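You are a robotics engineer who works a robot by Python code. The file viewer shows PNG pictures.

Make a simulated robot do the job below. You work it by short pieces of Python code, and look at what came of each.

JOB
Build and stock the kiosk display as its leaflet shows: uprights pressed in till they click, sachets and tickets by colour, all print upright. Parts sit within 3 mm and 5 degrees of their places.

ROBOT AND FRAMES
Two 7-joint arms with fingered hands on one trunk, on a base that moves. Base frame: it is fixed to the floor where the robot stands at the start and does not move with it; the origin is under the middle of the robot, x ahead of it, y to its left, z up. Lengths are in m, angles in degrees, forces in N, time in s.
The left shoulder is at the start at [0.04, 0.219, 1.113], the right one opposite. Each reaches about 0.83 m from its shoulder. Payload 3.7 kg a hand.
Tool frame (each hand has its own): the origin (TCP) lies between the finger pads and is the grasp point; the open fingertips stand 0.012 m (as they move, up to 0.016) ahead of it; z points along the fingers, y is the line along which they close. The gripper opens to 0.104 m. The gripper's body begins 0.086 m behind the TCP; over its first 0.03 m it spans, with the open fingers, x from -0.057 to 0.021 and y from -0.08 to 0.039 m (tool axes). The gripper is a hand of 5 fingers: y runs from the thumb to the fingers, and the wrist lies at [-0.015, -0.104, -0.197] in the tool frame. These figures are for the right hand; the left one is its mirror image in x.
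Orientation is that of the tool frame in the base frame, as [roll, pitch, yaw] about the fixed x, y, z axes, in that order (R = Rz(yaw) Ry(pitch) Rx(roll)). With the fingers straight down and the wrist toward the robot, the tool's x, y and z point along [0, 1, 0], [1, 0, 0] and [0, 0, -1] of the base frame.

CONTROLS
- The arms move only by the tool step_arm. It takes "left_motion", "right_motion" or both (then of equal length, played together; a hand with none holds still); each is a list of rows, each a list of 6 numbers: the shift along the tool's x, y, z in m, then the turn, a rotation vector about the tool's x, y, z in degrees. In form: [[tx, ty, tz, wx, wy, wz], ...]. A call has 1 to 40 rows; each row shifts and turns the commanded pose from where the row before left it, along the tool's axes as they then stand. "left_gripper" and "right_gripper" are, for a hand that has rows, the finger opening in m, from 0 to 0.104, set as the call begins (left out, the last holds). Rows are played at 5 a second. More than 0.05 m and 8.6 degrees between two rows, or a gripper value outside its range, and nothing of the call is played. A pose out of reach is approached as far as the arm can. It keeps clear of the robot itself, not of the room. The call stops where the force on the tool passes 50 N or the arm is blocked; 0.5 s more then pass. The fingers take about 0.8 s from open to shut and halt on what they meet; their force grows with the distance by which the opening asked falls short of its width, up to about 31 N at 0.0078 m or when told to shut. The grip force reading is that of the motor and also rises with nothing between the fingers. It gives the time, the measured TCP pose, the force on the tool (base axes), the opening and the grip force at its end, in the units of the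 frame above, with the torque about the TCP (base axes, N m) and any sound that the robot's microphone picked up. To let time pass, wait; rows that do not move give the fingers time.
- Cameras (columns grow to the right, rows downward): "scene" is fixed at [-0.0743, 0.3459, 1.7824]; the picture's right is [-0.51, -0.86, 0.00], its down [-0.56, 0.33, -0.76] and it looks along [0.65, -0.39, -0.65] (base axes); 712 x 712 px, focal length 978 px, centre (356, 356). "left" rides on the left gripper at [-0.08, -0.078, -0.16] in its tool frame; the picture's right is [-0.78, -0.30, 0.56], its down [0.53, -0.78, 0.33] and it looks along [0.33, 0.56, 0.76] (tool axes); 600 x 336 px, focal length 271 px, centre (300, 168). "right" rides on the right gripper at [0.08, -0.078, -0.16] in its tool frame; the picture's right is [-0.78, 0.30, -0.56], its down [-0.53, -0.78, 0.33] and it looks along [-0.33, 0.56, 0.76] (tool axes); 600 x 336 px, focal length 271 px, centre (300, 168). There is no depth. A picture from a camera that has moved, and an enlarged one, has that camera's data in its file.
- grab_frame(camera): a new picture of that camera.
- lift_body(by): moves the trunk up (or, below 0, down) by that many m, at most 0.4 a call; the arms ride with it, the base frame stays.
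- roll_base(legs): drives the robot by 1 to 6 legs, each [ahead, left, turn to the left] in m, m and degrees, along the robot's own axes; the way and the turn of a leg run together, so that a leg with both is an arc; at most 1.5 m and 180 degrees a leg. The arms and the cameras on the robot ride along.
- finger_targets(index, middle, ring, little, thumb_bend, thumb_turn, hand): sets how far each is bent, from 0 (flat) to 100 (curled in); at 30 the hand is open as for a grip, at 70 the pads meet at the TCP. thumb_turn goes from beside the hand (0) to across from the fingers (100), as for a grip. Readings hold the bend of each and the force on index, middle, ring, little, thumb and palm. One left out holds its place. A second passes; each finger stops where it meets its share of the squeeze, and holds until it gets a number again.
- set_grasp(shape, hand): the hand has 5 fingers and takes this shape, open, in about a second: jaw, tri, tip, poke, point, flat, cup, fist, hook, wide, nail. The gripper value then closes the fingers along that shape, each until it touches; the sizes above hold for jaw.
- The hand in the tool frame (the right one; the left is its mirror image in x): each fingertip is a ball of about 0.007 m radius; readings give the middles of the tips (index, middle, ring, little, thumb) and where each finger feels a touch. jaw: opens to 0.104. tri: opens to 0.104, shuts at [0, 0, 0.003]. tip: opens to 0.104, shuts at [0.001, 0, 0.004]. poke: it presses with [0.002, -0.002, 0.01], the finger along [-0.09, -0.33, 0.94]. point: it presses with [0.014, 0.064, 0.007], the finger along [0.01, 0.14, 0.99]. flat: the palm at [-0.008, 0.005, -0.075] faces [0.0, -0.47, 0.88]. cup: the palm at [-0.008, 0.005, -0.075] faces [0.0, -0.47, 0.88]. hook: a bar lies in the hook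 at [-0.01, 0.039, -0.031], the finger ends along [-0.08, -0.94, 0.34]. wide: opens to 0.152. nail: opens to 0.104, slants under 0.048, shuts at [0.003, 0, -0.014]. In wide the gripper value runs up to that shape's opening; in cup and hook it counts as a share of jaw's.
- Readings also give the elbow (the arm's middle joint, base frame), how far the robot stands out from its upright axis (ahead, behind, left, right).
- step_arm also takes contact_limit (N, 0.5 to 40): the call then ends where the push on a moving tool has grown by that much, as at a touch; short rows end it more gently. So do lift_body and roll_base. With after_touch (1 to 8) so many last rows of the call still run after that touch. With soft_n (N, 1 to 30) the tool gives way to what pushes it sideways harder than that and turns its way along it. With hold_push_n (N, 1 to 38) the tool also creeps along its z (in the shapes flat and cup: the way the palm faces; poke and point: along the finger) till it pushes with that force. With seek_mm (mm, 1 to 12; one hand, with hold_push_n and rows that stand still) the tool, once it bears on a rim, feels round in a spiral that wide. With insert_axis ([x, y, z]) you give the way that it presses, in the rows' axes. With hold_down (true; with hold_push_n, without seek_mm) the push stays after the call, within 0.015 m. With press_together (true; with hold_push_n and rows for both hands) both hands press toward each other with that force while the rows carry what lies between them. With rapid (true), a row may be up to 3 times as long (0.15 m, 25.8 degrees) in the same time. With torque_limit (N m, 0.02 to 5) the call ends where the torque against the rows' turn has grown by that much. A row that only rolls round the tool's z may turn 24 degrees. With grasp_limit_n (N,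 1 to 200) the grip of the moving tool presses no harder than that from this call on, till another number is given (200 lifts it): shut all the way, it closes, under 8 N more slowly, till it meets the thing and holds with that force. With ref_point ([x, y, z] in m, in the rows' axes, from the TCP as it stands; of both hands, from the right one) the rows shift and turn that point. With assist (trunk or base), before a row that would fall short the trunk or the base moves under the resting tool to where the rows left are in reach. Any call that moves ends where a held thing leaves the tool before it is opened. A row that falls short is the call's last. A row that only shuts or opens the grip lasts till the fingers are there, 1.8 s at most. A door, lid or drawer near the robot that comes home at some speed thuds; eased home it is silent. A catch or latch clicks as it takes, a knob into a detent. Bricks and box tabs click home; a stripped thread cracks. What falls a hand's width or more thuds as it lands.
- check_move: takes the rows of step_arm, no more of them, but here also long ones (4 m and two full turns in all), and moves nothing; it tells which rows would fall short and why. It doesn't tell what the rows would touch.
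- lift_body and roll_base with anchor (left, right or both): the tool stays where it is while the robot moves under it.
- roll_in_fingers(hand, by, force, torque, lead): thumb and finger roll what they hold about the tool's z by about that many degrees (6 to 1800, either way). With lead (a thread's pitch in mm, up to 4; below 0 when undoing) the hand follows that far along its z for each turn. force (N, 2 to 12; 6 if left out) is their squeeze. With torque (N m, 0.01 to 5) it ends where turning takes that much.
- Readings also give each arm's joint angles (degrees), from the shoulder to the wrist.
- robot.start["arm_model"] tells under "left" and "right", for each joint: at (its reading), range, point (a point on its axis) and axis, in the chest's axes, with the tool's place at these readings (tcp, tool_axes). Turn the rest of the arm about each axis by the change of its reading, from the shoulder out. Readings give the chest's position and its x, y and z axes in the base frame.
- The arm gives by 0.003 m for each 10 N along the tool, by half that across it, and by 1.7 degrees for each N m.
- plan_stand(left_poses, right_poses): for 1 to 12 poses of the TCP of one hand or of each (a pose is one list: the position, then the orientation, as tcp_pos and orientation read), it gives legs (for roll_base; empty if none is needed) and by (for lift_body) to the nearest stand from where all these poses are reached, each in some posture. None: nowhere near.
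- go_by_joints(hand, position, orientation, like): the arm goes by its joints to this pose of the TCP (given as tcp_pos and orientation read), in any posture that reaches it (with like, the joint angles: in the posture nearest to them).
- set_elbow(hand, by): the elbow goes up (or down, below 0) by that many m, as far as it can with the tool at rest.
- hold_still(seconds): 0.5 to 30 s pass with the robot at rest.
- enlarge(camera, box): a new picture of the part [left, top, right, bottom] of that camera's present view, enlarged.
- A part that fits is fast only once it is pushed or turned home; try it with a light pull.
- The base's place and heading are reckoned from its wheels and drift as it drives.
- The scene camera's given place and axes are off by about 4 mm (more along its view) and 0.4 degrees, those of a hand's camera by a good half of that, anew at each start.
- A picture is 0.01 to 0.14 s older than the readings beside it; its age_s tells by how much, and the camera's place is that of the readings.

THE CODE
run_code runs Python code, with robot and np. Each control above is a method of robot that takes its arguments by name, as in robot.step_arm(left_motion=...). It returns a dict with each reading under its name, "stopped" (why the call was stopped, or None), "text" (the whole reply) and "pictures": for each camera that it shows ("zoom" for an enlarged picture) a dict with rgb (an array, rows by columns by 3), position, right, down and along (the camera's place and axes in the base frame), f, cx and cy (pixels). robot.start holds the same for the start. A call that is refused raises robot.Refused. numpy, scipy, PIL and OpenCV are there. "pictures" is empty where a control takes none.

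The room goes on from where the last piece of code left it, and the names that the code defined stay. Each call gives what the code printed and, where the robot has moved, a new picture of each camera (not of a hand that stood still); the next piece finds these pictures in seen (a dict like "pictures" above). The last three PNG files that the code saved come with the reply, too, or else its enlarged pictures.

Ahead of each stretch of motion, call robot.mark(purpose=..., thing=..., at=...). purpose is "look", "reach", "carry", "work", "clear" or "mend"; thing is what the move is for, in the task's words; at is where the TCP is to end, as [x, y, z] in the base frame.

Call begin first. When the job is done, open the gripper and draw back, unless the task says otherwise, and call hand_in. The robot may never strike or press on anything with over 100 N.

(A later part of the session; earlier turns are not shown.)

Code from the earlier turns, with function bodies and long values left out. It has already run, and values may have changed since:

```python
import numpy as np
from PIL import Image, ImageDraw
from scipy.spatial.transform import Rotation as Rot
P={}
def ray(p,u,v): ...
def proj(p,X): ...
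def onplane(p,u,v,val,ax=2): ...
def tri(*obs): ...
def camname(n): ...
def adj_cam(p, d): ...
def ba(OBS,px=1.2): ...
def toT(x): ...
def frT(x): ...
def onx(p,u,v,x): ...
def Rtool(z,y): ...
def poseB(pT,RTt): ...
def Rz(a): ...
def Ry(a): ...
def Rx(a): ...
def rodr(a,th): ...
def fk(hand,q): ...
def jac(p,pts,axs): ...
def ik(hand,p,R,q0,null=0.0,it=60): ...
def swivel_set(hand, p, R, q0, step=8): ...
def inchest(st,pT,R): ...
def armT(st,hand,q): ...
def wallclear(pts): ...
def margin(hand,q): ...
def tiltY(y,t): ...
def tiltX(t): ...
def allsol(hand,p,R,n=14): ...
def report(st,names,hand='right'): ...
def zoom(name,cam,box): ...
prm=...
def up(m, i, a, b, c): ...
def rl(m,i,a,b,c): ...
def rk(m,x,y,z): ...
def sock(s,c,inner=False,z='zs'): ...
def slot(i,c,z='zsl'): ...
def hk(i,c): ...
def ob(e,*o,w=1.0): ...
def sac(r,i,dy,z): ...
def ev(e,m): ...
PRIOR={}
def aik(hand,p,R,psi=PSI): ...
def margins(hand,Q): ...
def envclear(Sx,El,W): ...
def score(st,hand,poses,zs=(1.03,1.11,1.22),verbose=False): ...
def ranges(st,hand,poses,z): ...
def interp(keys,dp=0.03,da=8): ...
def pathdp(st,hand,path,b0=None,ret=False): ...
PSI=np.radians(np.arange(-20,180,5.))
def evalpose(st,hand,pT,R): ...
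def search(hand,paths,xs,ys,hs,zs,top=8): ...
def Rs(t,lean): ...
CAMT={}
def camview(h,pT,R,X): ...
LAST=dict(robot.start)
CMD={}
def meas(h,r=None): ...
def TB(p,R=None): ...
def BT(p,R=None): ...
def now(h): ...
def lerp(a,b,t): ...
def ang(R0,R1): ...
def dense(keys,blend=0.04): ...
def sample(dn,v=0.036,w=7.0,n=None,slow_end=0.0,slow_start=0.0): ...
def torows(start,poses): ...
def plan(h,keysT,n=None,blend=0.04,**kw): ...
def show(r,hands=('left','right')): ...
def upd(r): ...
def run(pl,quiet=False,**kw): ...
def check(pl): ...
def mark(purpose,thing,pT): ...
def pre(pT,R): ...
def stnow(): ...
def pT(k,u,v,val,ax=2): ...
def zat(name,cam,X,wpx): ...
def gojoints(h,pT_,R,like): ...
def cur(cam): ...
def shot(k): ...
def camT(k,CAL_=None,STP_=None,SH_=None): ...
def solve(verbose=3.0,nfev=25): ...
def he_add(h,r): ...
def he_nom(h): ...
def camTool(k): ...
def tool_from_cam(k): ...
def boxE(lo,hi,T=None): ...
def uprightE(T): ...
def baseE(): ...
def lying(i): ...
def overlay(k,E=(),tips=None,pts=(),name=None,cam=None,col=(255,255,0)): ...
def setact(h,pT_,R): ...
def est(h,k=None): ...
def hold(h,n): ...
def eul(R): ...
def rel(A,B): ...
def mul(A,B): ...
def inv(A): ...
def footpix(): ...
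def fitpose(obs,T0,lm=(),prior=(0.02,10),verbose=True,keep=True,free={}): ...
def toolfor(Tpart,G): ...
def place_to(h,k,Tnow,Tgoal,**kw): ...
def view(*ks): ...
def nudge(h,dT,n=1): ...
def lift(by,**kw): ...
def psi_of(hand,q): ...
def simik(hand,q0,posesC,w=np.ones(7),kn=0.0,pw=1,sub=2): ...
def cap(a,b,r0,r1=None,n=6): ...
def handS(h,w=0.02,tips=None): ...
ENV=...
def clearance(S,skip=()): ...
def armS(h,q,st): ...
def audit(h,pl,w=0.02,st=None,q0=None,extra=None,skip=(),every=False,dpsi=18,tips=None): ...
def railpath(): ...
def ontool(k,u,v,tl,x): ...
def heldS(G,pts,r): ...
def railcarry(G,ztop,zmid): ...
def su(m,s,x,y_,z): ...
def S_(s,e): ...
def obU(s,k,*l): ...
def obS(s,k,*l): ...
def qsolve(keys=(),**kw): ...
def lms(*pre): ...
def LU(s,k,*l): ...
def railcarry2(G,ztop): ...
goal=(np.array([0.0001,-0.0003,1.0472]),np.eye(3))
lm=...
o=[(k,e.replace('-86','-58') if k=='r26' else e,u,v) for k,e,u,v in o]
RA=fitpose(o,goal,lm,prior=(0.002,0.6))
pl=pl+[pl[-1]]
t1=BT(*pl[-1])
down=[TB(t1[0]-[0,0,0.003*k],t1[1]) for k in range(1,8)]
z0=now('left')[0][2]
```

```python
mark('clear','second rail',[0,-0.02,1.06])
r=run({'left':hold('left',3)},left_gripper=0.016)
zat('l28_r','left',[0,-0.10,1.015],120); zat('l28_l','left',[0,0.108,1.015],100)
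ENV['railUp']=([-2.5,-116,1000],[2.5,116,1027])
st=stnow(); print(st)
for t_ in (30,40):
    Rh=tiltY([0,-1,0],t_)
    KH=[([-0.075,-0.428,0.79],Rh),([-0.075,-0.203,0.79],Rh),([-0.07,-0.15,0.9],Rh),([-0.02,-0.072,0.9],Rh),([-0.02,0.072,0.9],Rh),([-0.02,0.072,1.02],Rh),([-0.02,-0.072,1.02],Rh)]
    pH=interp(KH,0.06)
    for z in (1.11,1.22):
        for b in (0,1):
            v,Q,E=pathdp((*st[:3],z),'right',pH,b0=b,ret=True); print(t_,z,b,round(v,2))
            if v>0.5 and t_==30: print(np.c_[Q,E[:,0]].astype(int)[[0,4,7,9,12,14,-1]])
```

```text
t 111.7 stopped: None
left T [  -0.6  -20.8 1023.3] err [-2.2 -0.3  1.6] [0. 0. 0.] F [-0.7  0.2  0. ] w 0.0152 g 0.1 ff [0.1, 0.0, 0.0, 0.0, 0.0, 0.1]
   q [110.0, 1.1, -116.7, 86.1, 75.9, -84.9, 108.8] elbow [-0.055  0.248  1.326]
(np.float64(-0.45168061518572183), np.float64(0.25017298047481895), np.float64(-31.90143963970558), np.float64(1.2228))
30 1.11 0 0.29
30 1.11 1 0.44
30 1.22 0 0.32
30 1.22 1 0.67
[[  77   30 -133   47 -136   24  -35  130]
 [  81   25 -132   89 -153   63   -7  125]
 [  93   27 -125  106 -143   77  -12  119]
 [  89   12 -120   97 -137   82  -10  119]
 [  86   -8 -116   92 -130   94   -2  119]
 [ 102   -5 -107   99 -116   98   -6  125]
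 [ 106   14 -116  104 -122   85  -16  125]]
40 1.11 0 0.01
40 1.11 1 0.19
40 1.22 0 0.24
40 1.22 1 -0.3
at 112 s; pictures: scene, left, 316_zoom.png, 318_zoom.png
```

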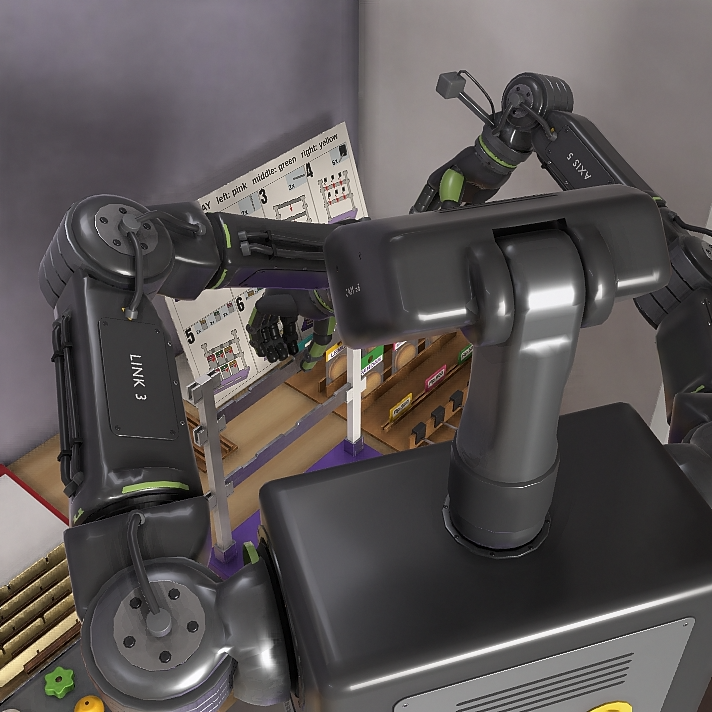

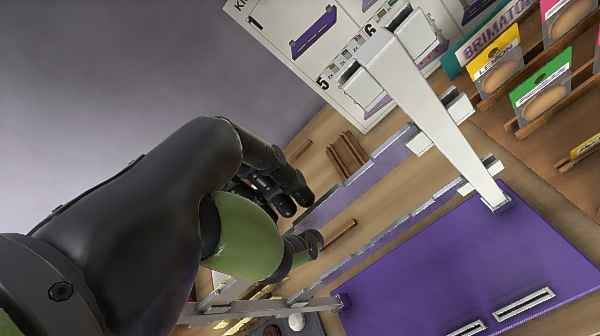

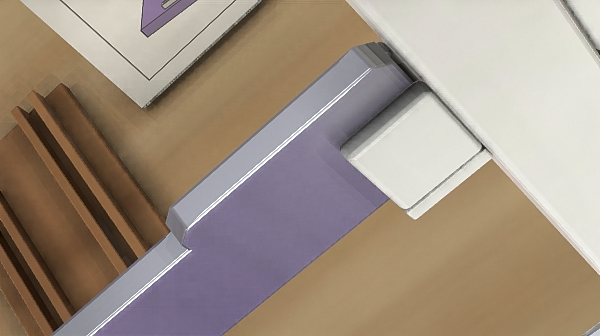

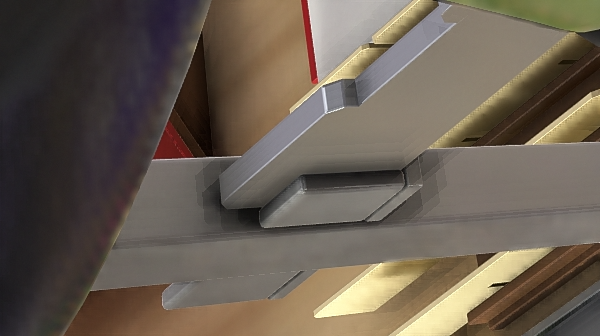

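```python
o=[('l28_r','rt,-RL,0',352,47),('l28_r','-rt,-RL,0',371,69),('l28_r','rt,-86,0',171,207),('l28_r','-rt,-86,0',188,228),('l28_l','rt,RL,0',219,178),('l28_l','-rt,RL,0',223,205),('l28_l','rt,86,0',323,84),('l28_l','-rt,86,0',329,110)]
lm=LU(-1,'l28_r',('-pa,c,p2',351,165),('-pa,c,p2-pf',416,219),('-pa,8,p2-pf',492,157))+LU(1,'l28_l',('-pa,-c,p2',307,191),('-pa,-8,p2',261,228),('-pa,-c,p2-pf',423,183),('-pa,c,p2',164,308))
RUP=fitpose(o,(np.array([0,0,1.0256]),np.eye(3)),lm,prior=([.0005,.001,.002],[.2,1,.2]))
LMh=np.array([[0,y_,z] for y_ in (-0.08,0,0.08) for z in (0.89,1.04)])
HSl=handS('left',0.016); cands=[]; qn=np.array(LAST['left_joint angles'])
for yw in range(-150,1,10):
  for ln in range(-40,41,10):
    for tl_ in range(-30,61,10):
      R=Rz(yw)@Ry(-tl_)@Rx(ln)@tiltX(0)
      if (R@CAMT['left'][1][:,2])[1]>-0.4: continue
      for cx in (0.06,0.09,0.12):
        for cy in (0.26,0.3,0.34):
          for cz in (1.05,1.1,1.15):
            p=np.array([cx,cy,cz])-R@CAMT['left'][0]
            v=camview('left',p,R,LMh)
            if (v[:,2]<0.1).any() or v[:,0].min()<335 or v[:,0].max()>560 or v[:,1].min()<15 or v[:,1].max()>321: continue
            S=np.c_[p+HSl[:,:3]@R.T,HSl[:,3]]
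            if (S[S[:,1]<0.22,0]-S[S[:,1]<0.22,3]).min(initial=1)<0.06 or S[:,2].min()<0.86: continue
            r_=evalpose(st,'left',p,R)
            if r_ is None: continue
            Q,m,cl,el=r_; ok=np.where((m[:,0]>18)&(el[:,1]>0.36))[0]
            if len(ok)<5: continue
            i=ok[np.abs(Q[ok,0]-qn).max(1).argmin()]
            cands.append((np.abs(Q[i,0]-qn).max()+300*(cy-0.26)+300*(cz-1.05),(yw,ln,tl_),p,R,Q[i,0],(cx,cy,cz),el[i],np.degrees(PSI[i])))
cands.sort(key=lambda c:c[0]); print(len(cands))
for c in cands[:10]: print(round(c[0]),c[1],c[2].round(3),c[4].astype(int),c[5],c[6].round(2),round(c[7]))
```

```text
fit p [   0.    -0.3 1025.6] eul [ 0.11 -0.48  0.11] rms 1.5 sd [0.2  0.14 0.3 ] [0.13 0.94 0.1 ] {}
960
116 (-40, -40, 0) [0.095 0.18  0.975] [ 35  60 -37  99  91 -47  22] (0.06, 0.26, 1.15) [-0.07  0.59  1.1 ] 65
123 (-40, -40, 10) [0.117 0.161 0.991] [ 32  57 -31  97  90 -43  15] (0.06, 0.26, 1.15) [-0.07  0.58  1.08] 60
132 (-50, -40, 0) [0.11  0.175 0.975] [ 34  46 -21  86  89 -68   6] (0.09, 0.26, 1.15) [-0.06  0.53  1.05] 45
134 (-40, -40, 0) [0.095 0.22  0.975] [ 26  64 -28 100  96 -49  16] (0.06, 0.3, 1.15) [-0.09  0.62  1.1 ] 65
135 (-50, -40, 10) [0.099 0.152 0.991] [ 29  46 -18  93  90 -59   3] (0.06, 0.26, 1.15) [-0.08  0.54  1.04] 45
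136 (-50, -40, 20) [0.116 0.132 0.962] [ 24  36 -11  87  89 -56 -12] (0.06, 0.26, 1.1) [-0.1   0.51  1.  ] 35
140 (-50, -40, 10) [0.129 0.152 0.991] [ 33  42 -17  85  89 -64   0] (0.09, 0.26, 1.15) [-0.07  0.52  1.04] 40
141 (-40, -40, 10) [0.117 0.201 0.991] [ 21  57 -17  98  92 -48  10] (0.06, 0.3, 1.15) [-0.09  0.6   1.07] 55
141 (-50, -30, 20) [0.14  0.151 1.008] [ 33  50 -24  93  88 -48  -2] (0.06, 0.26, 1.15) [-0.07  0.55  1.06] 50
143 (-50, -40, 20) [0.116 0.132 1.012] [ 29  42 -15  91  91 -55  -4] (0.06, 0.26, 1.15) [-0.08  0.52  1.02] 40
at 112 s; pictures: none, as the robot has not moved
```

```python
def Rhk(t_,ln): return Rx(ln)@tiltY([0,-1,0],t_)     # ln>0 leans the hand to the right
HSr=handS('right',0.004)
def handclear(p,R,skip=(),H=None):
    H=HSr if H is None else H
    c=clearance(np.c_[np.array(p)+H[:,:3]@R.T,H[:,3]],skip); k=min(c,key=c.get); return k,round(c[k]*1000)
keep=np.r_[0:10,40:len(HSr)]
for t_ in (20,25,30,35):
  for ln in (0,10,20,30):
    Rh=Rhk(t_,ln)
    KH=[([-0.075,-0.428,0.79],Rh),([-0.075,-0.203,0.79],Rh),([-0.07,-0.15,0.9],Rh),([-0.02,-0.072,0.9],Rh),([-0.02,0.072,0.9],Rh),([-0.02,0.072,1.02],Rh),([-0.02,-0.072,1.02],Rh)]
    pH=interp(KH,0.06)
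    print(t_,ln,[[round(float(pathdp((*st[:3],z),'right',pH,b0=b)),2) for b in (0,1)] for z in (1.14,1.22)],[handclear([-0.02,y_,0.905],Rh,('railLo',),HSr[keep]) for y_ in (0.072,0,-0.072)],handclear([-0.075,-0.428,0.79],Rh,('rack','table'),HSr[keep]))
```

```text
20 0 [[0.67, 0.76], [0.68, 0.99]] [('upL', -8), ('upL', 0), ('upR', 8)] ('wall', 22)
20 10 [[0.85, 0.63], [-9.0, -9.0]] [('upL', -1), ('railUp', 28), ('upR', 7)] ('wall', 9)
20 20 [[-9.0, -9.0], [-2.0, -2.0]] [('upL', 10), ('railUp', 29), ('upR', 6)] ('wall', -5)
20 30 [[-2.0, -2.0], [-2.0, -2.0]] [('upL', 20), ('railUp', 29), ('upR', 5)] ('wall', -16)
25 0 [[0.49, 0.64], [0.48, 0.93]] [('upL', -5), ('upL', 2), ('upR', 11)] ('wall', 22)
25 10 [[0.67, 0.55], [0.63, 0.76]] [('upL', 2), ('railUp', 35), ('upR', 9)] ('wall', 9)
25 20 [[0.84, 0.49], [-2.0, -2.0]] [('upL', 13), ('railUp', 35), ('upR', 8)] ('wall', -4)
25 30 [[-2.0, -2.0], [-2.0, -2.0]] [('upL', 19), ('railUp', 35), ('upR', 7)] ('wall', -15)
30 0 [[0.34, 0.48], [0.32, 0.67]] [('upL', 7), ('upL', 12), ('upR', 12)] ('wall', 22)
30 10 [[0.49, 0.39], [0.48, 0.55]] [('upL', 11), ('upL', 42), ('upR', 11)] ('wall', 10)
30 20 [[0.6, 0.3], [-9.0, -9.0]] [('upL', 19), ('railUp', 41), ('upR', 10)] ('wall', -3)
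30 30 [[-9.0, -9.0], [-2.0, -2.0]] [('upL', 19), ('railUp', 41), ('upR', 9)] ('wall', -14)
35 0 [[0.14, 0.38], [0.22, 0.3]] [('upL', 18), ('upL', 25), ('upR', 14)] ('wall', 22)
35 10 [[0.3, 0.32], [0.39, 0.28]] [('upL', 19), ('railUp', 49), ('upR', 12)] ('wall', 10)
35 20 [[0.42, 0.18], [-9.0, -9.0]] [('upL', 19), ('railUp', 48), ('upR', 11)] ('wall', -2)
35 30 [[-9.0, -9.0], [-2.0, -2.0]] [('upL', 19), ('railUp', 47), ('upR', 10)] ('wall', -12)
at 112 s; pictures: none, as the robot has not moved
```

```python
R_lo=Rz(-50)@Ry(-20)@Rx(-40)@tiltX(0); cam_lo=np.array([0.085,0.29,1.08]); p_lo=cam_lo-R_lo@CAMT['left'][0]; print(p_lo,camview('left',p_lo,R_lo,LMh).round(0))
setact('left',*est('left','l28_r')); s=BT(*CMD['left']); e_=(p_lo,R_lo)
keys=[(s[0]+[0,0,0.035],s[1],0.02),([0.07,0.0,1.075],lerp(s,e_,0.15)[1],0.04),([0.15,0.10,1.04],lerp(s,e_,0.6)[1],0.05),e_]
pl=plan('left',keys,slow_start=0.02); audit('left',pl[2:],w=0.016); check({'left':pl})
def jointaudit(h,qt,w=0.02,n=12,skip=()):
    q0=np.array(LAST[h+'_joint angles']); st=stnow(); HS=handS(h,w); c=np.array([st[0],st[1],st[3]]); Rb=Rz(st[2])
    for t in np.linspace(0,1,n):
        q=q0+(qt-q0)*t; p,R,_,_=fk(h,q); p=Rb@p+c; R=Rb@R
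        a_=clearance(armS(h,q,st),skip); k=min(a_,key=a_.get); print(p.round(3),handclear(p,R,skip,HS),(k,round(a_[k]*1000)))
Rh=Rhk(30,10); pre1=np.array([-0.09,-0.203,0.87])
r_=evalpose(stnow(),'right',pre1,Rh)
for i in range(24,33): print(round(np.degrees(PSI[i])),r_[0][i,1].astype(int),round(r_[1][i,1]),'|',r_[0][i,0].astype(int),round(r_[1][i,0]))
qt=r_[0][np.argmin(np.abs(np.degrees(PSI)-125)),1]; jointaudit('right',qt,0.05)
```

```text
[0.1407 0.1624 0.9419] [[471. 151.   0.]
 [518.  24.   0.]
 [478. 186.   0.]
 [542.  36.   0.]
 [489. 239.   0.]
 [583.  59.   0.]]
audit: joint margin (16, 11) end q [ 52  60 -69  79 147 -32 -43] psi 82 {'hand/railUp': (30, 0), 'hand/upL': (64, 3), 'hand/upR': (82, 0), 'arm/upL': (95, 4), 'hand/gift': (115, 11), 'hand/back': (128, 11)}
{'left': 14} every row is in reach
100 [  75   43 -104  102 -147   67  -30] 17 | [  75   43 -104  102   32  -67  149] 23
105 [  80   42 -111  102 -145   65  -26] 18 | [  80   42 -111  102   34  -65  153] 19
110 [  85   40 -117  102 -144   63  -23] 20 | [  85   40 -117  102   35  -63  156] 15
115 [  89   39 -123  102 -143   60  -19] 21 | [  89   39 -123  102   36  -60  160] 12
120 [  93   36 -129  102 -142   58  -15] 18 | [  93   36 -129  102   37  -58  164] 8
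125 [  96   34 -134  102 -141   55  -12] 12 | [  96   34 -134  102   38  -55  167] 4
130 [  99   31 -139  102 -140   53   -8] 7 | [  99   31 -139  102   39  -53  171] 0
135 [ 102   28 -144  102 -139   50   -4] 3 | [ 102   28 -144  102   40  -50  175] -4
140 [ 104   25 -148  102 -139   48    0] -2 | [ 104   25 -148  102   40  -48  179] -8
[-0.023 -0.229  1.089] ('upR', 76) ('door', 51)
[-0.014 -0.23   1.073] ('upR', 65) ('door', 57)
[-0.006 -0.232  1.057] ('upR', 59) ('door', 56)
[-0.001 -0.233  1.04 ] ('upR', 55) ('door', 55)
[ 0.002 -0.234  1.022] ('upR', 54) ('door', 53)
[ 0.003 -0.234  1.004] ('upR', 48) ('door', 52)
[-0.    -0.232  0.984] ('upR', 43) ('door', 50)
[-0.007 -0.229  0.964] ('upR', 40) ('door', 48)
[-0.019 -0.224  0.942] ('upR', 34) ('door', 47)
[-0.037 -0.218  0.918] ('upR', 25) ('door', 45)
[-0.06  -0.212  0.895] ('upR', 41) ('door', 43)
[-0.09  -0.204  0.871] ('rack', 43) ('door', 41)
at 112 s; pictures: scene
```

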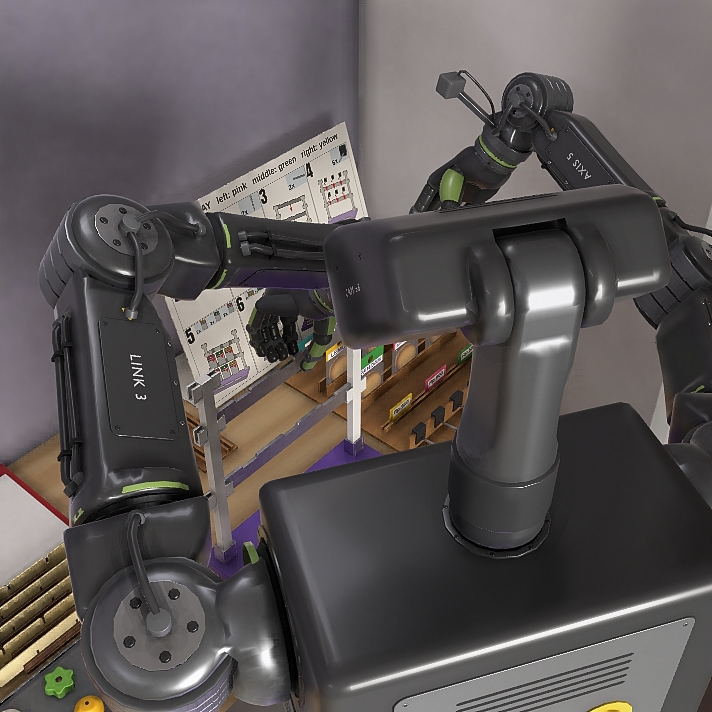

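```python
def aim(h,R,cam,X,uv):
    B=R@CAMT[h][1]; a=B@np.array([(uv[0]-300)/270.8,(uv[1]-168)/270.8,1]); a/=np.linalg.norm(a); b=np.array(X)-cam; b/=np.linalg.norm(b)
    ax=np.cross(a,b); R=Rot.from_rotvec(ax/np.linalg.norm(ax)*np.arcsin(np.linalg.norm(ax))).as_matrix()@R
    return cam-R@CAMT[h][0],R
p_lo,R_lo=aim('left',R_lo,np.array([0.085,0.30,1.08]),[0,0,0.965],(470,160)); print(p_lo,camview('left',p_lo,R_lo,LMh)[:,:2].round(0).tolist())
e_=(p_lo,R_lo)
keysL=[(s[0]+[0,0,0.035],s[1],0.02),([0.07,0.0,1.075],lerp(s,e_,0.15)[1],0.04),([0.15,0.09,1.05],lerp(s,e_,0.6)[1],0.05),e_]
setact('right',*est('right')); sr=BT(*CMD['right']); er=(pre1,Rh)
keysR=[([-0.08,-0.235,0.98],lerp(sr,er,0.55)[1],0.06),er]
pr=plan('right',keysR); pl=plan('left',keysL,slow_start=0.02,n=len(pr))
audit('left',pl[3:],w=0.016); audit('right',pr,w=0.06,dpsi=30,every=True); check({'left':pl,'right':pr})
```

```text
[0.1291 0.1538 0.957 ] [[441.0, 185.0], [481.0, 74.0], [447.0, 217.0], [499.0, 86.0], [456.0, 267.0], [532.0, 107.0]]
audit: joint margin (11, 7) end q [ 45  57 -59  78 152 -37 -48] psi 76 {'hand/upL': (68, 1), 'hand/railUp': (75, 0), 'arm/upL': (98, 1), 'hand/railLo': (123, 7), 'hand/gift': (131, 7), 'hand/back': (136, 7)}
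0 [-0.027 -0.232  1.077] [  77   30  -52   54  -96   85 -142] 54 29
1 [-0.037 -0.233  1.058] [  73   35  -52   64  -98   81 -133] 57 33
2 [-0.048 -0.233  1.038] [  69   40  -53   74 -102   77 -123] 60 37
3 [-0.059 -0.234  1.018] [  66   44  -54   82 -108   74 -113] 63 41
4 [-0.068 -0.233  0.996] [  62   46  -56   89 -114   71 -103] 66 44
5 [-0.076 -0.23   0.974] [  59   48  -57   94 -122   69  -92] 68 42
6 [-0.081 -0.225  0.95 ] [  56   48  -59   98 -131   70  -81] 70 33
7 [-0.085 -0.219  0.925] [  53   47  -61  101 -140   71  -71] 71 24
8 [-0.087 -0.211  0.899] [  50   45  -63  102 -149   74  -61] 72 15
9 [-0.089 -0.205  0.878] [  47   42  -65  102 -155   77  -54] 72 8
10 [-0.09  -0.203  0.87 ] [  46   41  -65  102 -158   78  -51] 72 6
audit: joint margin (6, 10) end q [  46   41  -65  102 -158   78  -51] psi 72 {'arm/door': (12, 5), 'hand/rack': (41, 10), 'hand/upR': (72, 10), 'hand/table': (78, 10), 'hand/base': (80, 10), 'hand/railUp': (92, 10)}
{'left': 11, 'right': 11} every row is in reach
at 112 s; pictures: scene
```

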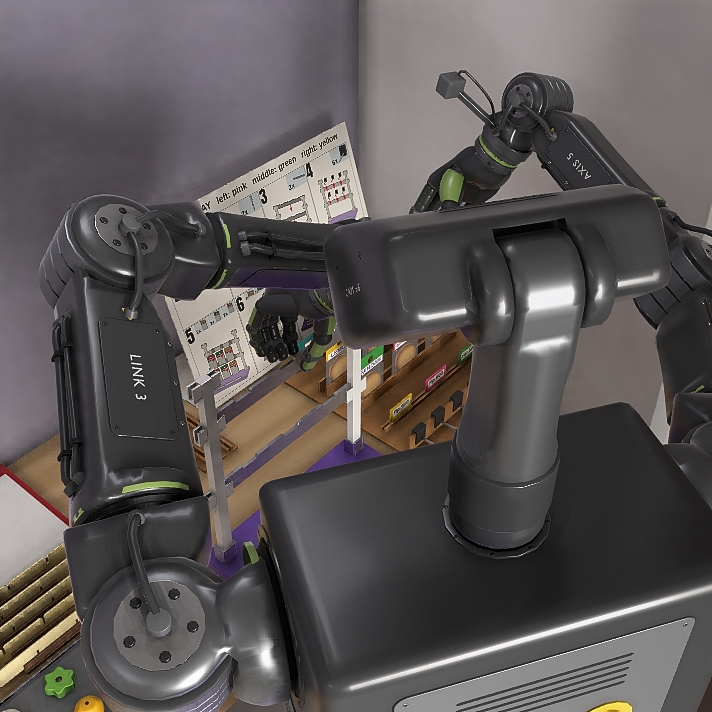

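```python
mark('reach','hook',[-0.075,-0.203,0.79])
r_=evalpose(stnow(),'right',*now('right')); i=np.argmin(np.abs(np.degrees(PSI)-105)); by=r_[3][i][2]-LAST['right_elbow'][2]; print(by,r_[2][11:28].min())
r=upd(robot.set_elbow(hand='right',by=float(by))); show(r,['right']); print(psi_of('right',LAST['right_joint angles']))
r=upd(robot.set_grasp(shape='tip',hand='right')); print(LAST['right_fingertips'],LAST['right_bend'],LAST['right_width'])
setact('right',*est('right')); sr=BT(*CMD['right'])
keysR=[([-0.08,-0.235,0.98],lerp(sr,er,0.55)[1],0.06),er]
pr=plan('right',keysR,n=13); pl=plan('left',keysL,slow_start=0.02,n=len(pr))
audit('right',pr,w=0.06,dpsi=15,every=True); check({'left':pl,'right':pr})
```

```text
0.0943887849117433 0.0999232272865433
t 113.6 stopped: None
right T [ -21.4 -231.5 1084.8] err [0.7 0.7 0.1] [-0.18 -0.03 -0.03] F [1.3 0.2 0.3] w 0.1037 g 0.1 ff [0.1, 0.0, 0.0, 0.0, 0.1, 0.1]
   q [102.7, 31.9, -109.4, 50.2, -49.0, 67.4, -152.5] elbow [-0.383 -0.23   1.278]
103.14505691327592
[[-0.0001, 0.0577, 0.002], [-0.0086, -0.0025, -0.045], [-0.0248, -0.0084, -0.0498], [-0.037, -0.0093, -0.0558], [-0.0006, -0.0584, 0.0018]] [31.0, 92.0, 92.0, 93.0, 30.0, 97.0] 0.0978
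0 [-0.025 -0.232  1.078] [ 102   33 -109   52  -50   64 -150] 103 22
1 [-0.034 -0.233  1.063] [ 103   37 -112   62  -54   57 -142] 105 30
2 [-0.043 -0.233  1.046] [ 105   40 -116   70  -59   51 -132] 107 31
3 [-0.052 -0.234  1.03 ] [ 107   43 -120   77  -65   44 -122] 110 26
4 [-0.061 -0.233  1.013] [ 109   44 -126   84  -73   39 -110] 113 21
5 [-0.069 -0.232  0.995] [ 111   44 -131   89  -83   34  -95] 117 15
6 [-0.075 -0.23   0.976] [ 112   43 -136   94  -96   31  -77] 121 11
7 [-0.08  -0.227  0.957] [ 111   42 -137   97 -110   33  -59] 123 9
8 [-0.084 -0.222  0.936] [ 108   41 -136  100 -123   38  -44] 123 11
9 [-0.086 -0.216  0.915] [ 103   40 -134  101 -131   44  -32] 122 13
10 [-0.088 -0.21   0.894] [  98   38 -132  102 -137   50  -23] 122 15
11 [-0.089 -0.205  0.876] [  95   36 -131  102 -140   55  -16] 122 16
12 [-0.09  -0.203  0.87 ] [  93   35 -130  101 -141   57  -14] 121 16
audit: joint margin (9, 7) end q [  93   35 -130  101 -141   57  -14] psi 121 {'arm/door': (16, 5), 'hand/rack': (41, 12), 'hand/upR': (72, 12), 'hand/table': (78, 12), 'hand/base': (80, 12), 'hand/railUp': (92, 12)}
{'left': 13, 'right': 13} every row is in reach
at 115 s; pictures: scene, right
```

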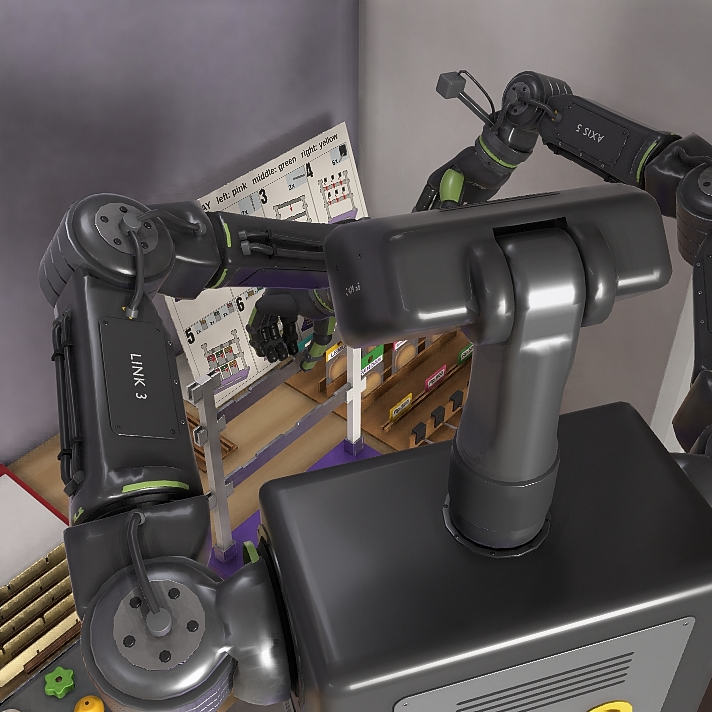

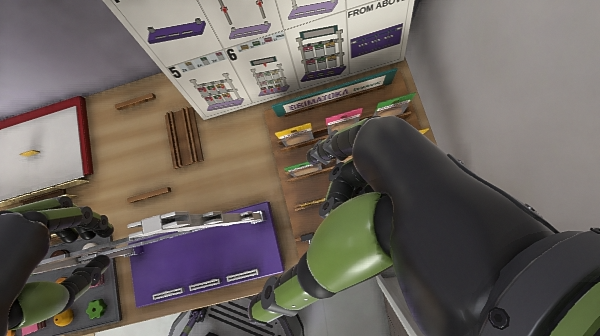

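```python
keysR=[([-0.085,-0.215,0.98],lerp(sr,er,0.58)[1],0.06),er]
pr=plan('right',keysR,n=14); pl=plan('left',keysL,slow_start=0.02,n=len(pr))
audit('right',pr,w=0.05,dpsi=15)
if check({'left':pl,'right':pr}):
    r=run({'left':pl,'right':pr},right_gripper=0.016); print(LAST['right_fingertips'],psi_of('right',LAST['right_joint angles']))
    zat('r30_h','right',[-0.075,-0.215,0.795],130); zat('r30_s','right',[-0.03,-0.124,0.80],150); zat('l30','left',[0,0.0,0.92],200)
```

```text
audit: joint margin (10, 7) end q [  93   36 -130  101 -142   58  -15] psi 121 {'arm/door': (15, 8), 'hand/rack': (42, 13), 'hand/upR': (72, 13), 'hand/table': (79, 13), 'hand/base': (81, 13), 'hand/railUp': (92, 13)}
{'left': 14, 'right': 14} every row is in reach
t 121.5 stopped: None
left T [129.3 156.7 955.8] err [ 0.2  2.9 -1.2] [-0.38 -0.37  0.14] F [ 0.1 -0.   0.1] w 0.0152 g 0.2 ff [0.0, 0.0, 0.0, 0.1, 0.1, 0.0]
   q [41.5, 56.8, -53.7, 78.4, 148.5, -38.2, -46.3] elbow [-0.056  0.564  1.09 ]
right T [ -91.6 -202.   870.9] err [-1.6  1.   0.9] [-0.02 -0.1   0.01] F [ 0.4  0.8 -0.9] w 0.0159 g 0.1 ff [0.1, 0.0, 0.0, 0.0, 0.0, 0.1]
   q [89.0, 39.5, -122.4, 102.9, -143.7, 62.0, -20.0] elbow [-0.422 -0.248  1.208]
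[[0.0011, 0.0142, 0.003], [-0.0092, -0.0032, -0.0473], [-0.0249, -0.007, -0.0556], [-0.0358, -0.0079, -0.0619], [-0.0003, -0.0164, 0.0027]] 113.99420539703274
at 121 s; pictures: scene, right, left, 333_zoom.png, 335_zoom.png, 337_zoom.png
```

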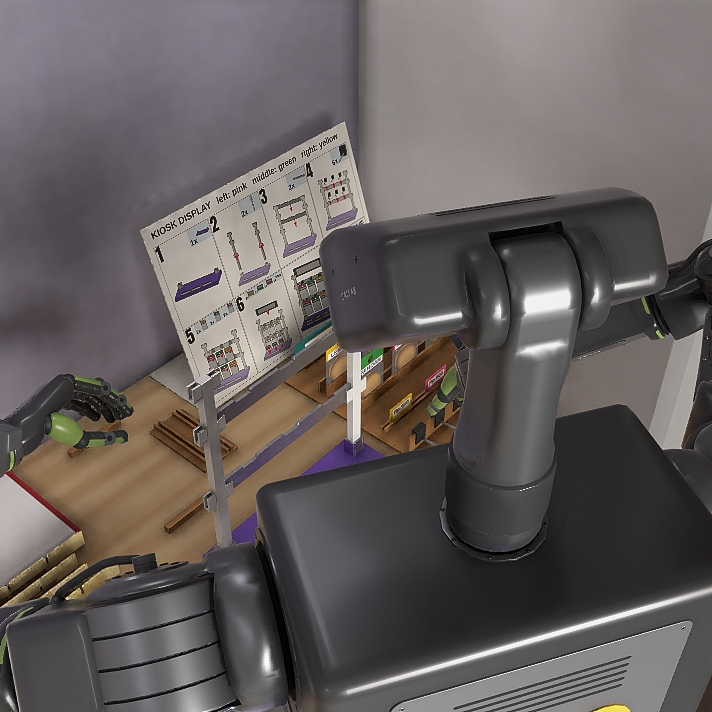

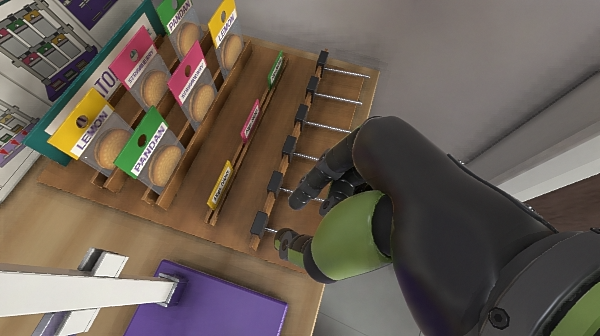

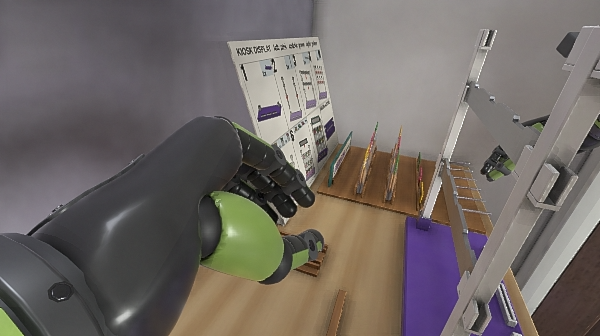

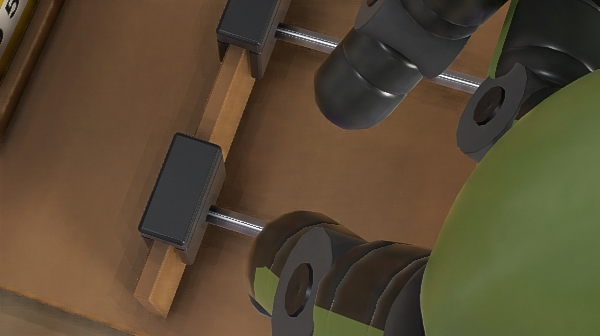

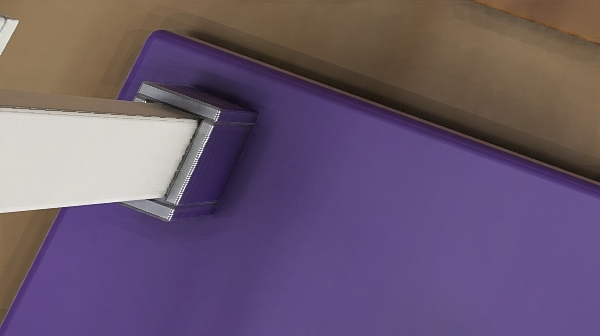

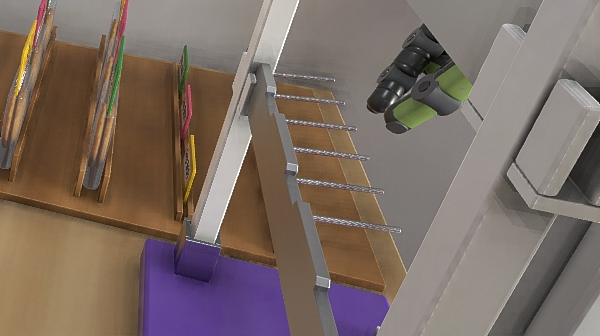

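```python
zoom('l30_p','left',[410,175,510,231]); zoom('r30_h2','right',[270,40,390,107]); zoom('l30_u','left',[440,20,560,130])
```

```text
at 121 s; pictures: 339_zoom.png, 340_zoom.png, 341_zoom.png
```

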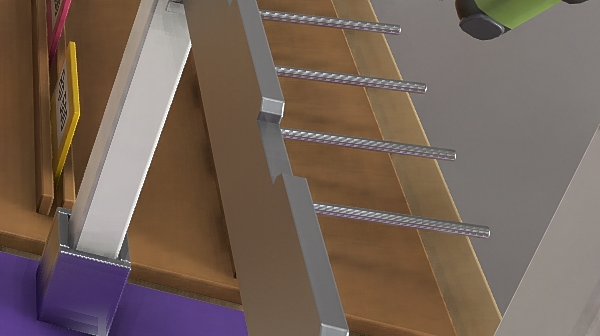

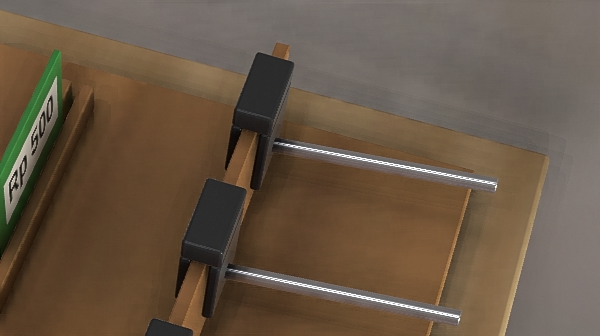

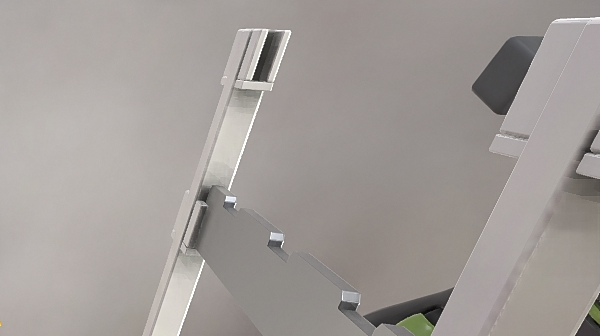

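```python
prm.update(prx=-60,prz=785,fbx=-60,fbz=778,bbx=-50,bbz=788,ylo=-0.7,yup=-0.3,zlo=915.9,zup=1025.6)
def hroot(i): return 'rk(m,prx,hy-%d*hp,prz)'%(i-1)
def htip(i): return 'rk(m,pegx,hy-%d*hp,pegz)'%(i-1)
def hfb(i): return 'rk(m,fbx,hy-%d*hp+hw,fbz)'%(i-1)
def hbb(i): return 'rk(m,bbx,hy-%d*hp+hw,bbz)'%(i-1)
def rlo(x,y_,z=0): return '[%s,ylo+%s,zlo+%s]'%(x,y_,z)
def rup(x,y_,z=0): return '[%s,yup+%s,zup+%s]'%(x,y_,z)
for i,k,cs in [(6,'r30_h2',[(234,110),(257,52),(295,61),(271,122)]),(5,'r30_h2',[(183,242),(206,179),(246,189),(221,254)]),(1,'r30_h',[(138,229),(176,132),(222,147),(184,247)])]:
    for c,uv in zip(['BL','BR','FR','FL'],cs): ob(hk(i,c),(k,*uv),w=.6)
ob(hk(2,'FL'),('r30_h',260,47),w=.6);ob(hk(2,'BL'),('r30_h',217,32),w=.6)
ob(hfb(1),('s_hk',149,428),('r30_h',192,266),('l_hookz',164,258),w=.5);ob(hfb(2),('s_hk',286,307),('r30_h',261,80),w=.5);ob(hfb(6),('r30_h2',260,190),('s_hk2',390,262),w=.5);ob(hfb(5),('r30_h2',211,318),('s_hk2',272,365),w=.5)
ob(hbb(6),('r30_h2',225,165),('r1_hk',404,94),w=.3);ob(hbb(5),('r30_h2',176,292),('r1_hk',227,102),w=.3)
ob(hroot(1),('s_hk',186,378),('r30_h',209,214),('l_hookz',212,199),w=.4);ob(hroot(2),('s_hk',324,260),('r30_h',278,31),w=.4);ob(hroot(6),('r30_h2',275,146),('r1_hk',447,127),('s_hk2',424,218),w=.4);ob(hroot(5),('r30_h2',227,271),('r1_hk',277,134),('s_hk2',308,320),w=.4)
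ob(htip(6),('r30_h2',497,186),('l30',335,80),w=.6);ob(htip(5),('r30_h2',460,318),('l30',345,103),w=.6);ob(htip(1),('l30_p',490,232),('l_hookz',594,300),w=.6);ob(htip(2),('l30_p',456,155),w=.6);ob(htip(3),('l30_p',426,88),w=.6);ob(htip(4),('l30_p',401,29),w=.6)
obS(-1,'r30_s',('BR',143,80),('FR',222,107),('FL',171,222),('FRb',258,110)); ob('[bx1,-by,zb]',('r30_s',157,28),('l30',144,238),w=.4)
obS(-1,'l30_p',('BL',59,247),('FL',131,265),('BR',57,207)); obS(-1,'l30',('FLb',208,282),('BLb',174,273))
ob('rk(m,tx,ty-2*tp-tw,tz)',('r30_h2',57,51),w=.4);ob('rk(m,tx,ty-tw,tz)',('l30_p',72,42),w=.4);ob('rk(m,tx,ty+tw,tz)',('l30_p',78,111),w=.4)
ob(rlo(2,-14),('l30_p',262,99),w=.6);ob(rlo(-2,-14),('l30_p',283,101),w=.6);ob(rlo(2,58),('l30',315,278),w=.6);ob(rlo(-2,58),('l30',329,280),w=.6)
obU(-1,'l30_u',('pa,c,L',253,30),('-pa,c,L',292,31),('-pa,c,L-pf',271,91),('pa,c,L-pf',234,88))
for y_,a_,b_ in [(-86,(224,196),(238,197)),(-14,(269,233),(284,234)),(58,(341,292),(361,294))]: ob(rup(2,y_),('l30_u',*a_),w=.6); ob(rup(-2,y_),('l30_u',*b_),w=.6)
PRIOR.update(ylo=(-.7,.3),yup=(-.3,.3),zlo=(915.9,1),zup=(1025.6,1))
RECENT=['l30','r30']; qsolve(['zb','hx','hy','hz','hw','hd','prx','prz','pegx','pegz','fbx','fbz','bbx','bbz','zlo','zup','ylo','yup','ka'])
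overlay('r30_h',[],LAST['right_fingertips']); print(tool_from_cam('r30_h')[0],now('right')[0])
```

```text
['rms 1.252365899158028', 'sd zb 0.64 sd stand [0.78 0.78 0.11 0.69 0.63 0.1 ]']
   ('su(m,-1,pa,pw,L)', 'l30_u', 253, 30) [ 6.7 -0.5]
   ('su(m,-1,pa,pw,L-pf)', 'l30_u', 234, 88) [6.1 0.1]
{'scene': ([0.9, -0.6, -5.5], [0.11, -0.13, -0.26]), 'left': ([1.3, -1.0, 1.9], [-0.04, -0.17, -0.04]), 'right': ([0.7, -0.8, 0.1], [-0.29, -0.01, 0.1])} [ 0.7209 -0.0258 19.0526] {'zb': 781.7, 'hx': -55.5, 'hy': -202.2, 'hz': 803.2, 'hw': 10.8, 'hd': 4.9, 'prx': -60.5, 'prz': 784.5, 'pegx': -119.9, 'pegz': 791.1, 'fbx': -59.8, 'fbz': 778.4, 'bbx': -50.1, 'bbz': 784.4, 'zlo': 915.5, 'zup': 1025.4, 'ylo': -0.7, 'yup': -0.2, 'ka': -0.0}
[-0.0905 -0.1999  0.8709] [-0.092  -0.2013  0.8709]
at 121 s; pictures: ov_r30_h.png
```

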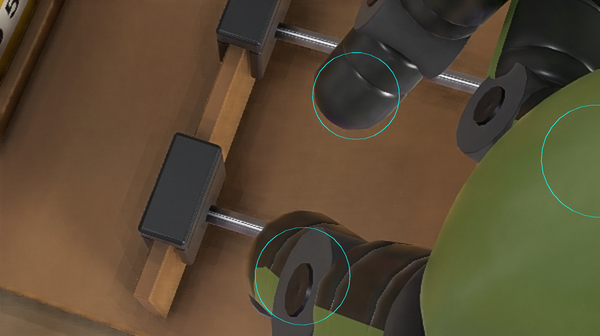

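```python
TIPC=np.array([0.0004,-0.001,0.003])
def pegpt(i,d):
    a_=ev(hroot(i),prm); b_=ev(htip(i),prm); return a_+(b_-a_)/np.linalg.norm(b_-a_)*d
def hookgrasp(i,R,d=0.019): return pegpt(i,d)-R@TIPC
g=hookgrasp(1,Rh); print(g)
setact('right',*lerp(now('right'),tool_from_cam('r30_h'),0.7))
pr=plan('right',[(g+[0,0,0.035],Rh,0.015),(g+[0,0,0.011],Rh)],slow_end=0.04,v=0.025)
if check({'right':pr}):
    r=run({'right':pr+[pr[-1]]}); print(LAST['right_fingertips'])
    zat('r31','right',g+[0.008,0,0],100); zat('l31','left',g,100); zat('s31','scene',g,70)
```

```text
[-0.0812 -0.2036  0.7888]
{'right': 6} every row is in reach
t 123.1 stopped: None
right T [ -80.2 -204.1  798.7] err [ 1.  -0.5 -1.1] [-0.09  0.01 -0.08] F [-0.4  0.3  0. ] w 0.0159 g 0.0 ff [0.0, 0.1, 0.1, 0.0, 0.0, 0.0]
   q [80.8, 33.9, -124.2, 91.8, -149.0, 56.2, -15.8] elbow [-0.396 -0.229  1.167]
[[0.0011, 0.0142, 0.003], [-0.0092, -0.0032, -0.0473], [-0.0249, -0.007, -0.0556], [-0.0358, -0.0079, -0.0619], [-0.0003, -0.0164, 0.0027]]
at 123 s; pictures: scene, right, 345_zoom.png, 347_zoom.png, 349_zoom.png
```

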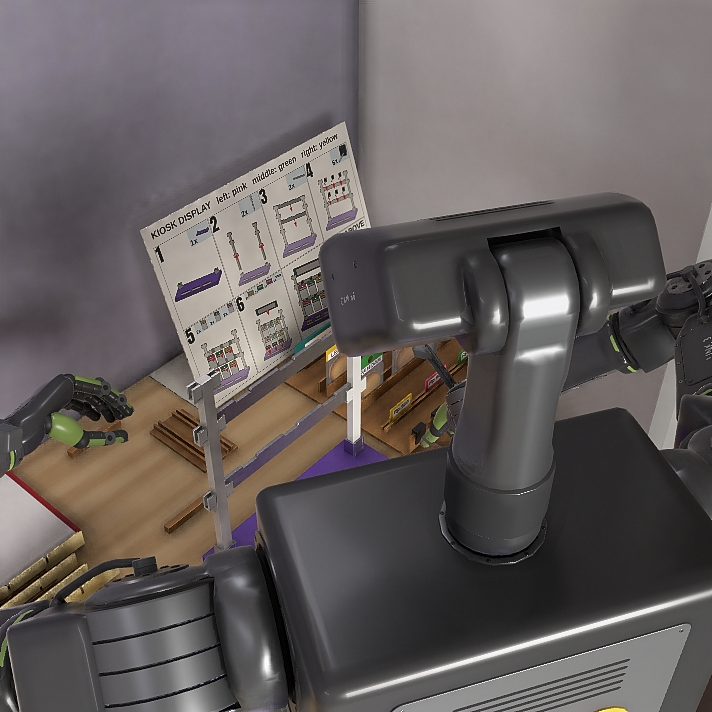

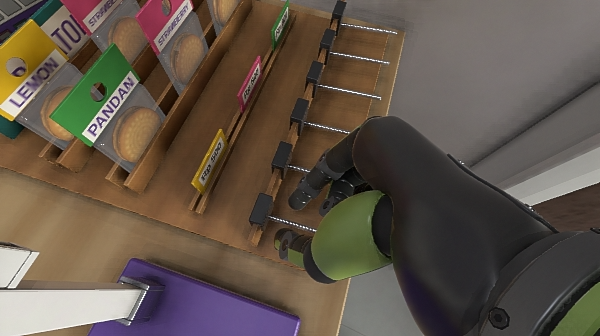

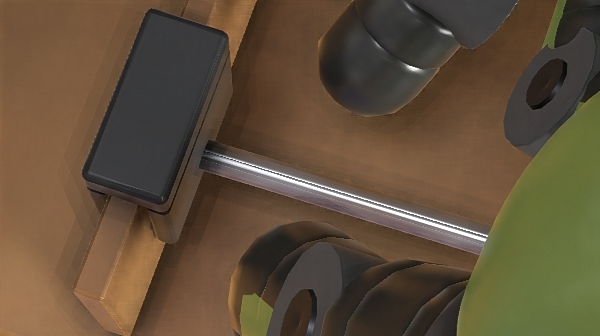

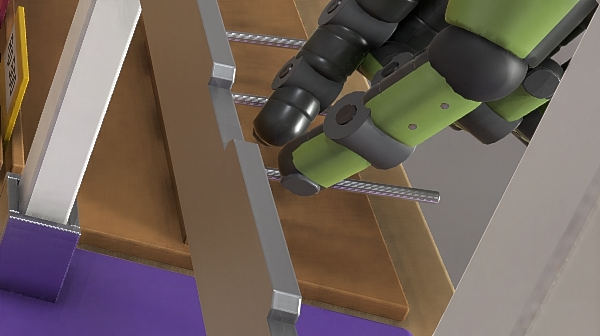

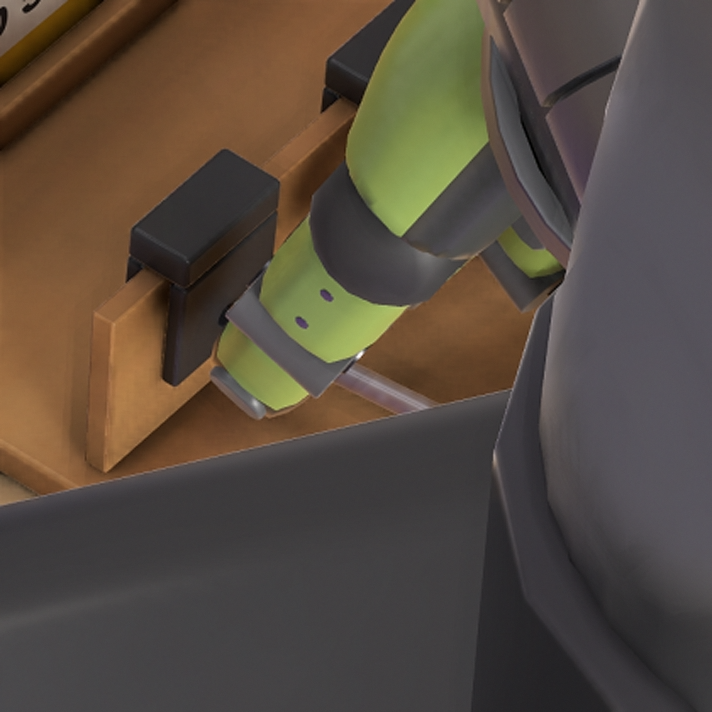

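```python
lm=[('r31',hk(1,'BR'),150,8),('r31',hk(1,'FR'),229,34),('r31',hk(1,'FL'),165,205),('r31',hk(1,'BL'),82,177),('r31',hfb(1),176,245),('r31',hroot(1),207,156),
('l31',htip(1),440,197),('l31',sock(-1,'BL'),10,212),('l31',sock(-1,'FL'),81,230),('l31',rlo(2,-14),212,64),('l31',rlo(-2,-14),233,66),('l31',rlo(2,58),271,292),('l31',rlo(-2,58),298,296),('l31','rk(m,tx,ty-tw,tz)',22,7),('l31','rk(m,tx,ty+tw,tz)',28,76)]
tp=np.array(LAST['right_fingertips'])*1000
TLf=fitpose([('r31',tp[0],369,67),('l31',tp[0],274,126),('r31',tp[4],283,282),('l31',tp[4],301,172)],now('right'),lm,prior=(0.004,0.3))
print(tool_from_cam('r31')[0],now('right')[0],g+[0,0,0.011])
for o_ in ([('r31',369,67),('l31',274,126)],[('r31',283,282),('l31',301,172)]):
    X_,e_=tri(*[(camT(k),u,v) for k,u,v in o_]); print(X_*1000,e_)
print(pegpt(1,0.019)*1000)
```

```text
fit p [ -78.2 -204.5  797.2] eul [-168.4   -29.3    -6.92] rms 2.3 sd [0.15 0.2  0.47] [0.29 0.3  0.25] {}
    ('r31', array([ 1.1, 14.2,  3. ]), 369, 67) [-5.1 -6.2]
    ('r31', array([ -0.3, -16.4,   2.7]), 283, 282) [5.7 5.9]
[-0.0803 -0.2028  0.8   ] [-0.0802 -0.2041  0.7987] [-0.0812 -0.2036  0.7998]
[ -76.3024 -217.5568  793.822 ] [0.7672 0.7672]
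[ -76.8011 -188.0323  797.0741] [0.9618 0.9618]
[ -79.3852 -202.1699  786.6327]
at 123 s; pictures: none, as the robot has not moved
```

```python
def crop(k,box,S=5,circles=(),lines=(),name=None):
    im=Image.fromarray(P[k]['rgb']).crop(box); im=im.resize((im.width*S,im.height*S),Image.LANCZOS); d=ImageDraw.Draw(im); c=camT(k)
    f=lambda x:(proj(c,x)-box[:2])*S
    for X_,rad,col in circles:
        dv=X_-c['position']; n=dv/np.linalg.norm(dv); e1=np.cross(n,[1,0,0]); e1/=np.linalg.norm(e1); e2=np.cross(n,e1)
        d.line([tuple(f(X_+rad*(np.cos(a)*e1+np.sin(a)*e2))) for a in np.linspace(0,6.2832,40)],fill=col,width=1)
    for a,b in lines: d.line([tuple(f(a)),tuple(f(b))],fill=(255,255,0),width=1)
    im.save(name or 'c_%s.png'%k)
tl=tool_from_cam('r31'); tips=[tl[0]+tl[1]@np.array(LAST['right_fingertips'][i]) for i in (0,4)]
crop('l31',(240,90,380,210),5,[(t_,0.007,(0,255,255)) for t_ in tips],[(ev(hroot(1),prm),ev(htip(1),prm))])
crop('s31',(180,280,420,440),3,[(t_,0.007,(0,255,255)) for t_ in tips],[(ev(hroot(1),prm),ev(htip(1),prm))])
crop('r31',(180,0,480,336),2,[(t_,0.007,(0,255,255)) for t_ in tips],[(ev(hroot(1),prm),ev(htip(1),prm))])
```

```text
at 123 s; pictures: c_l31.png, c_s31.png, c_r31.png
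```

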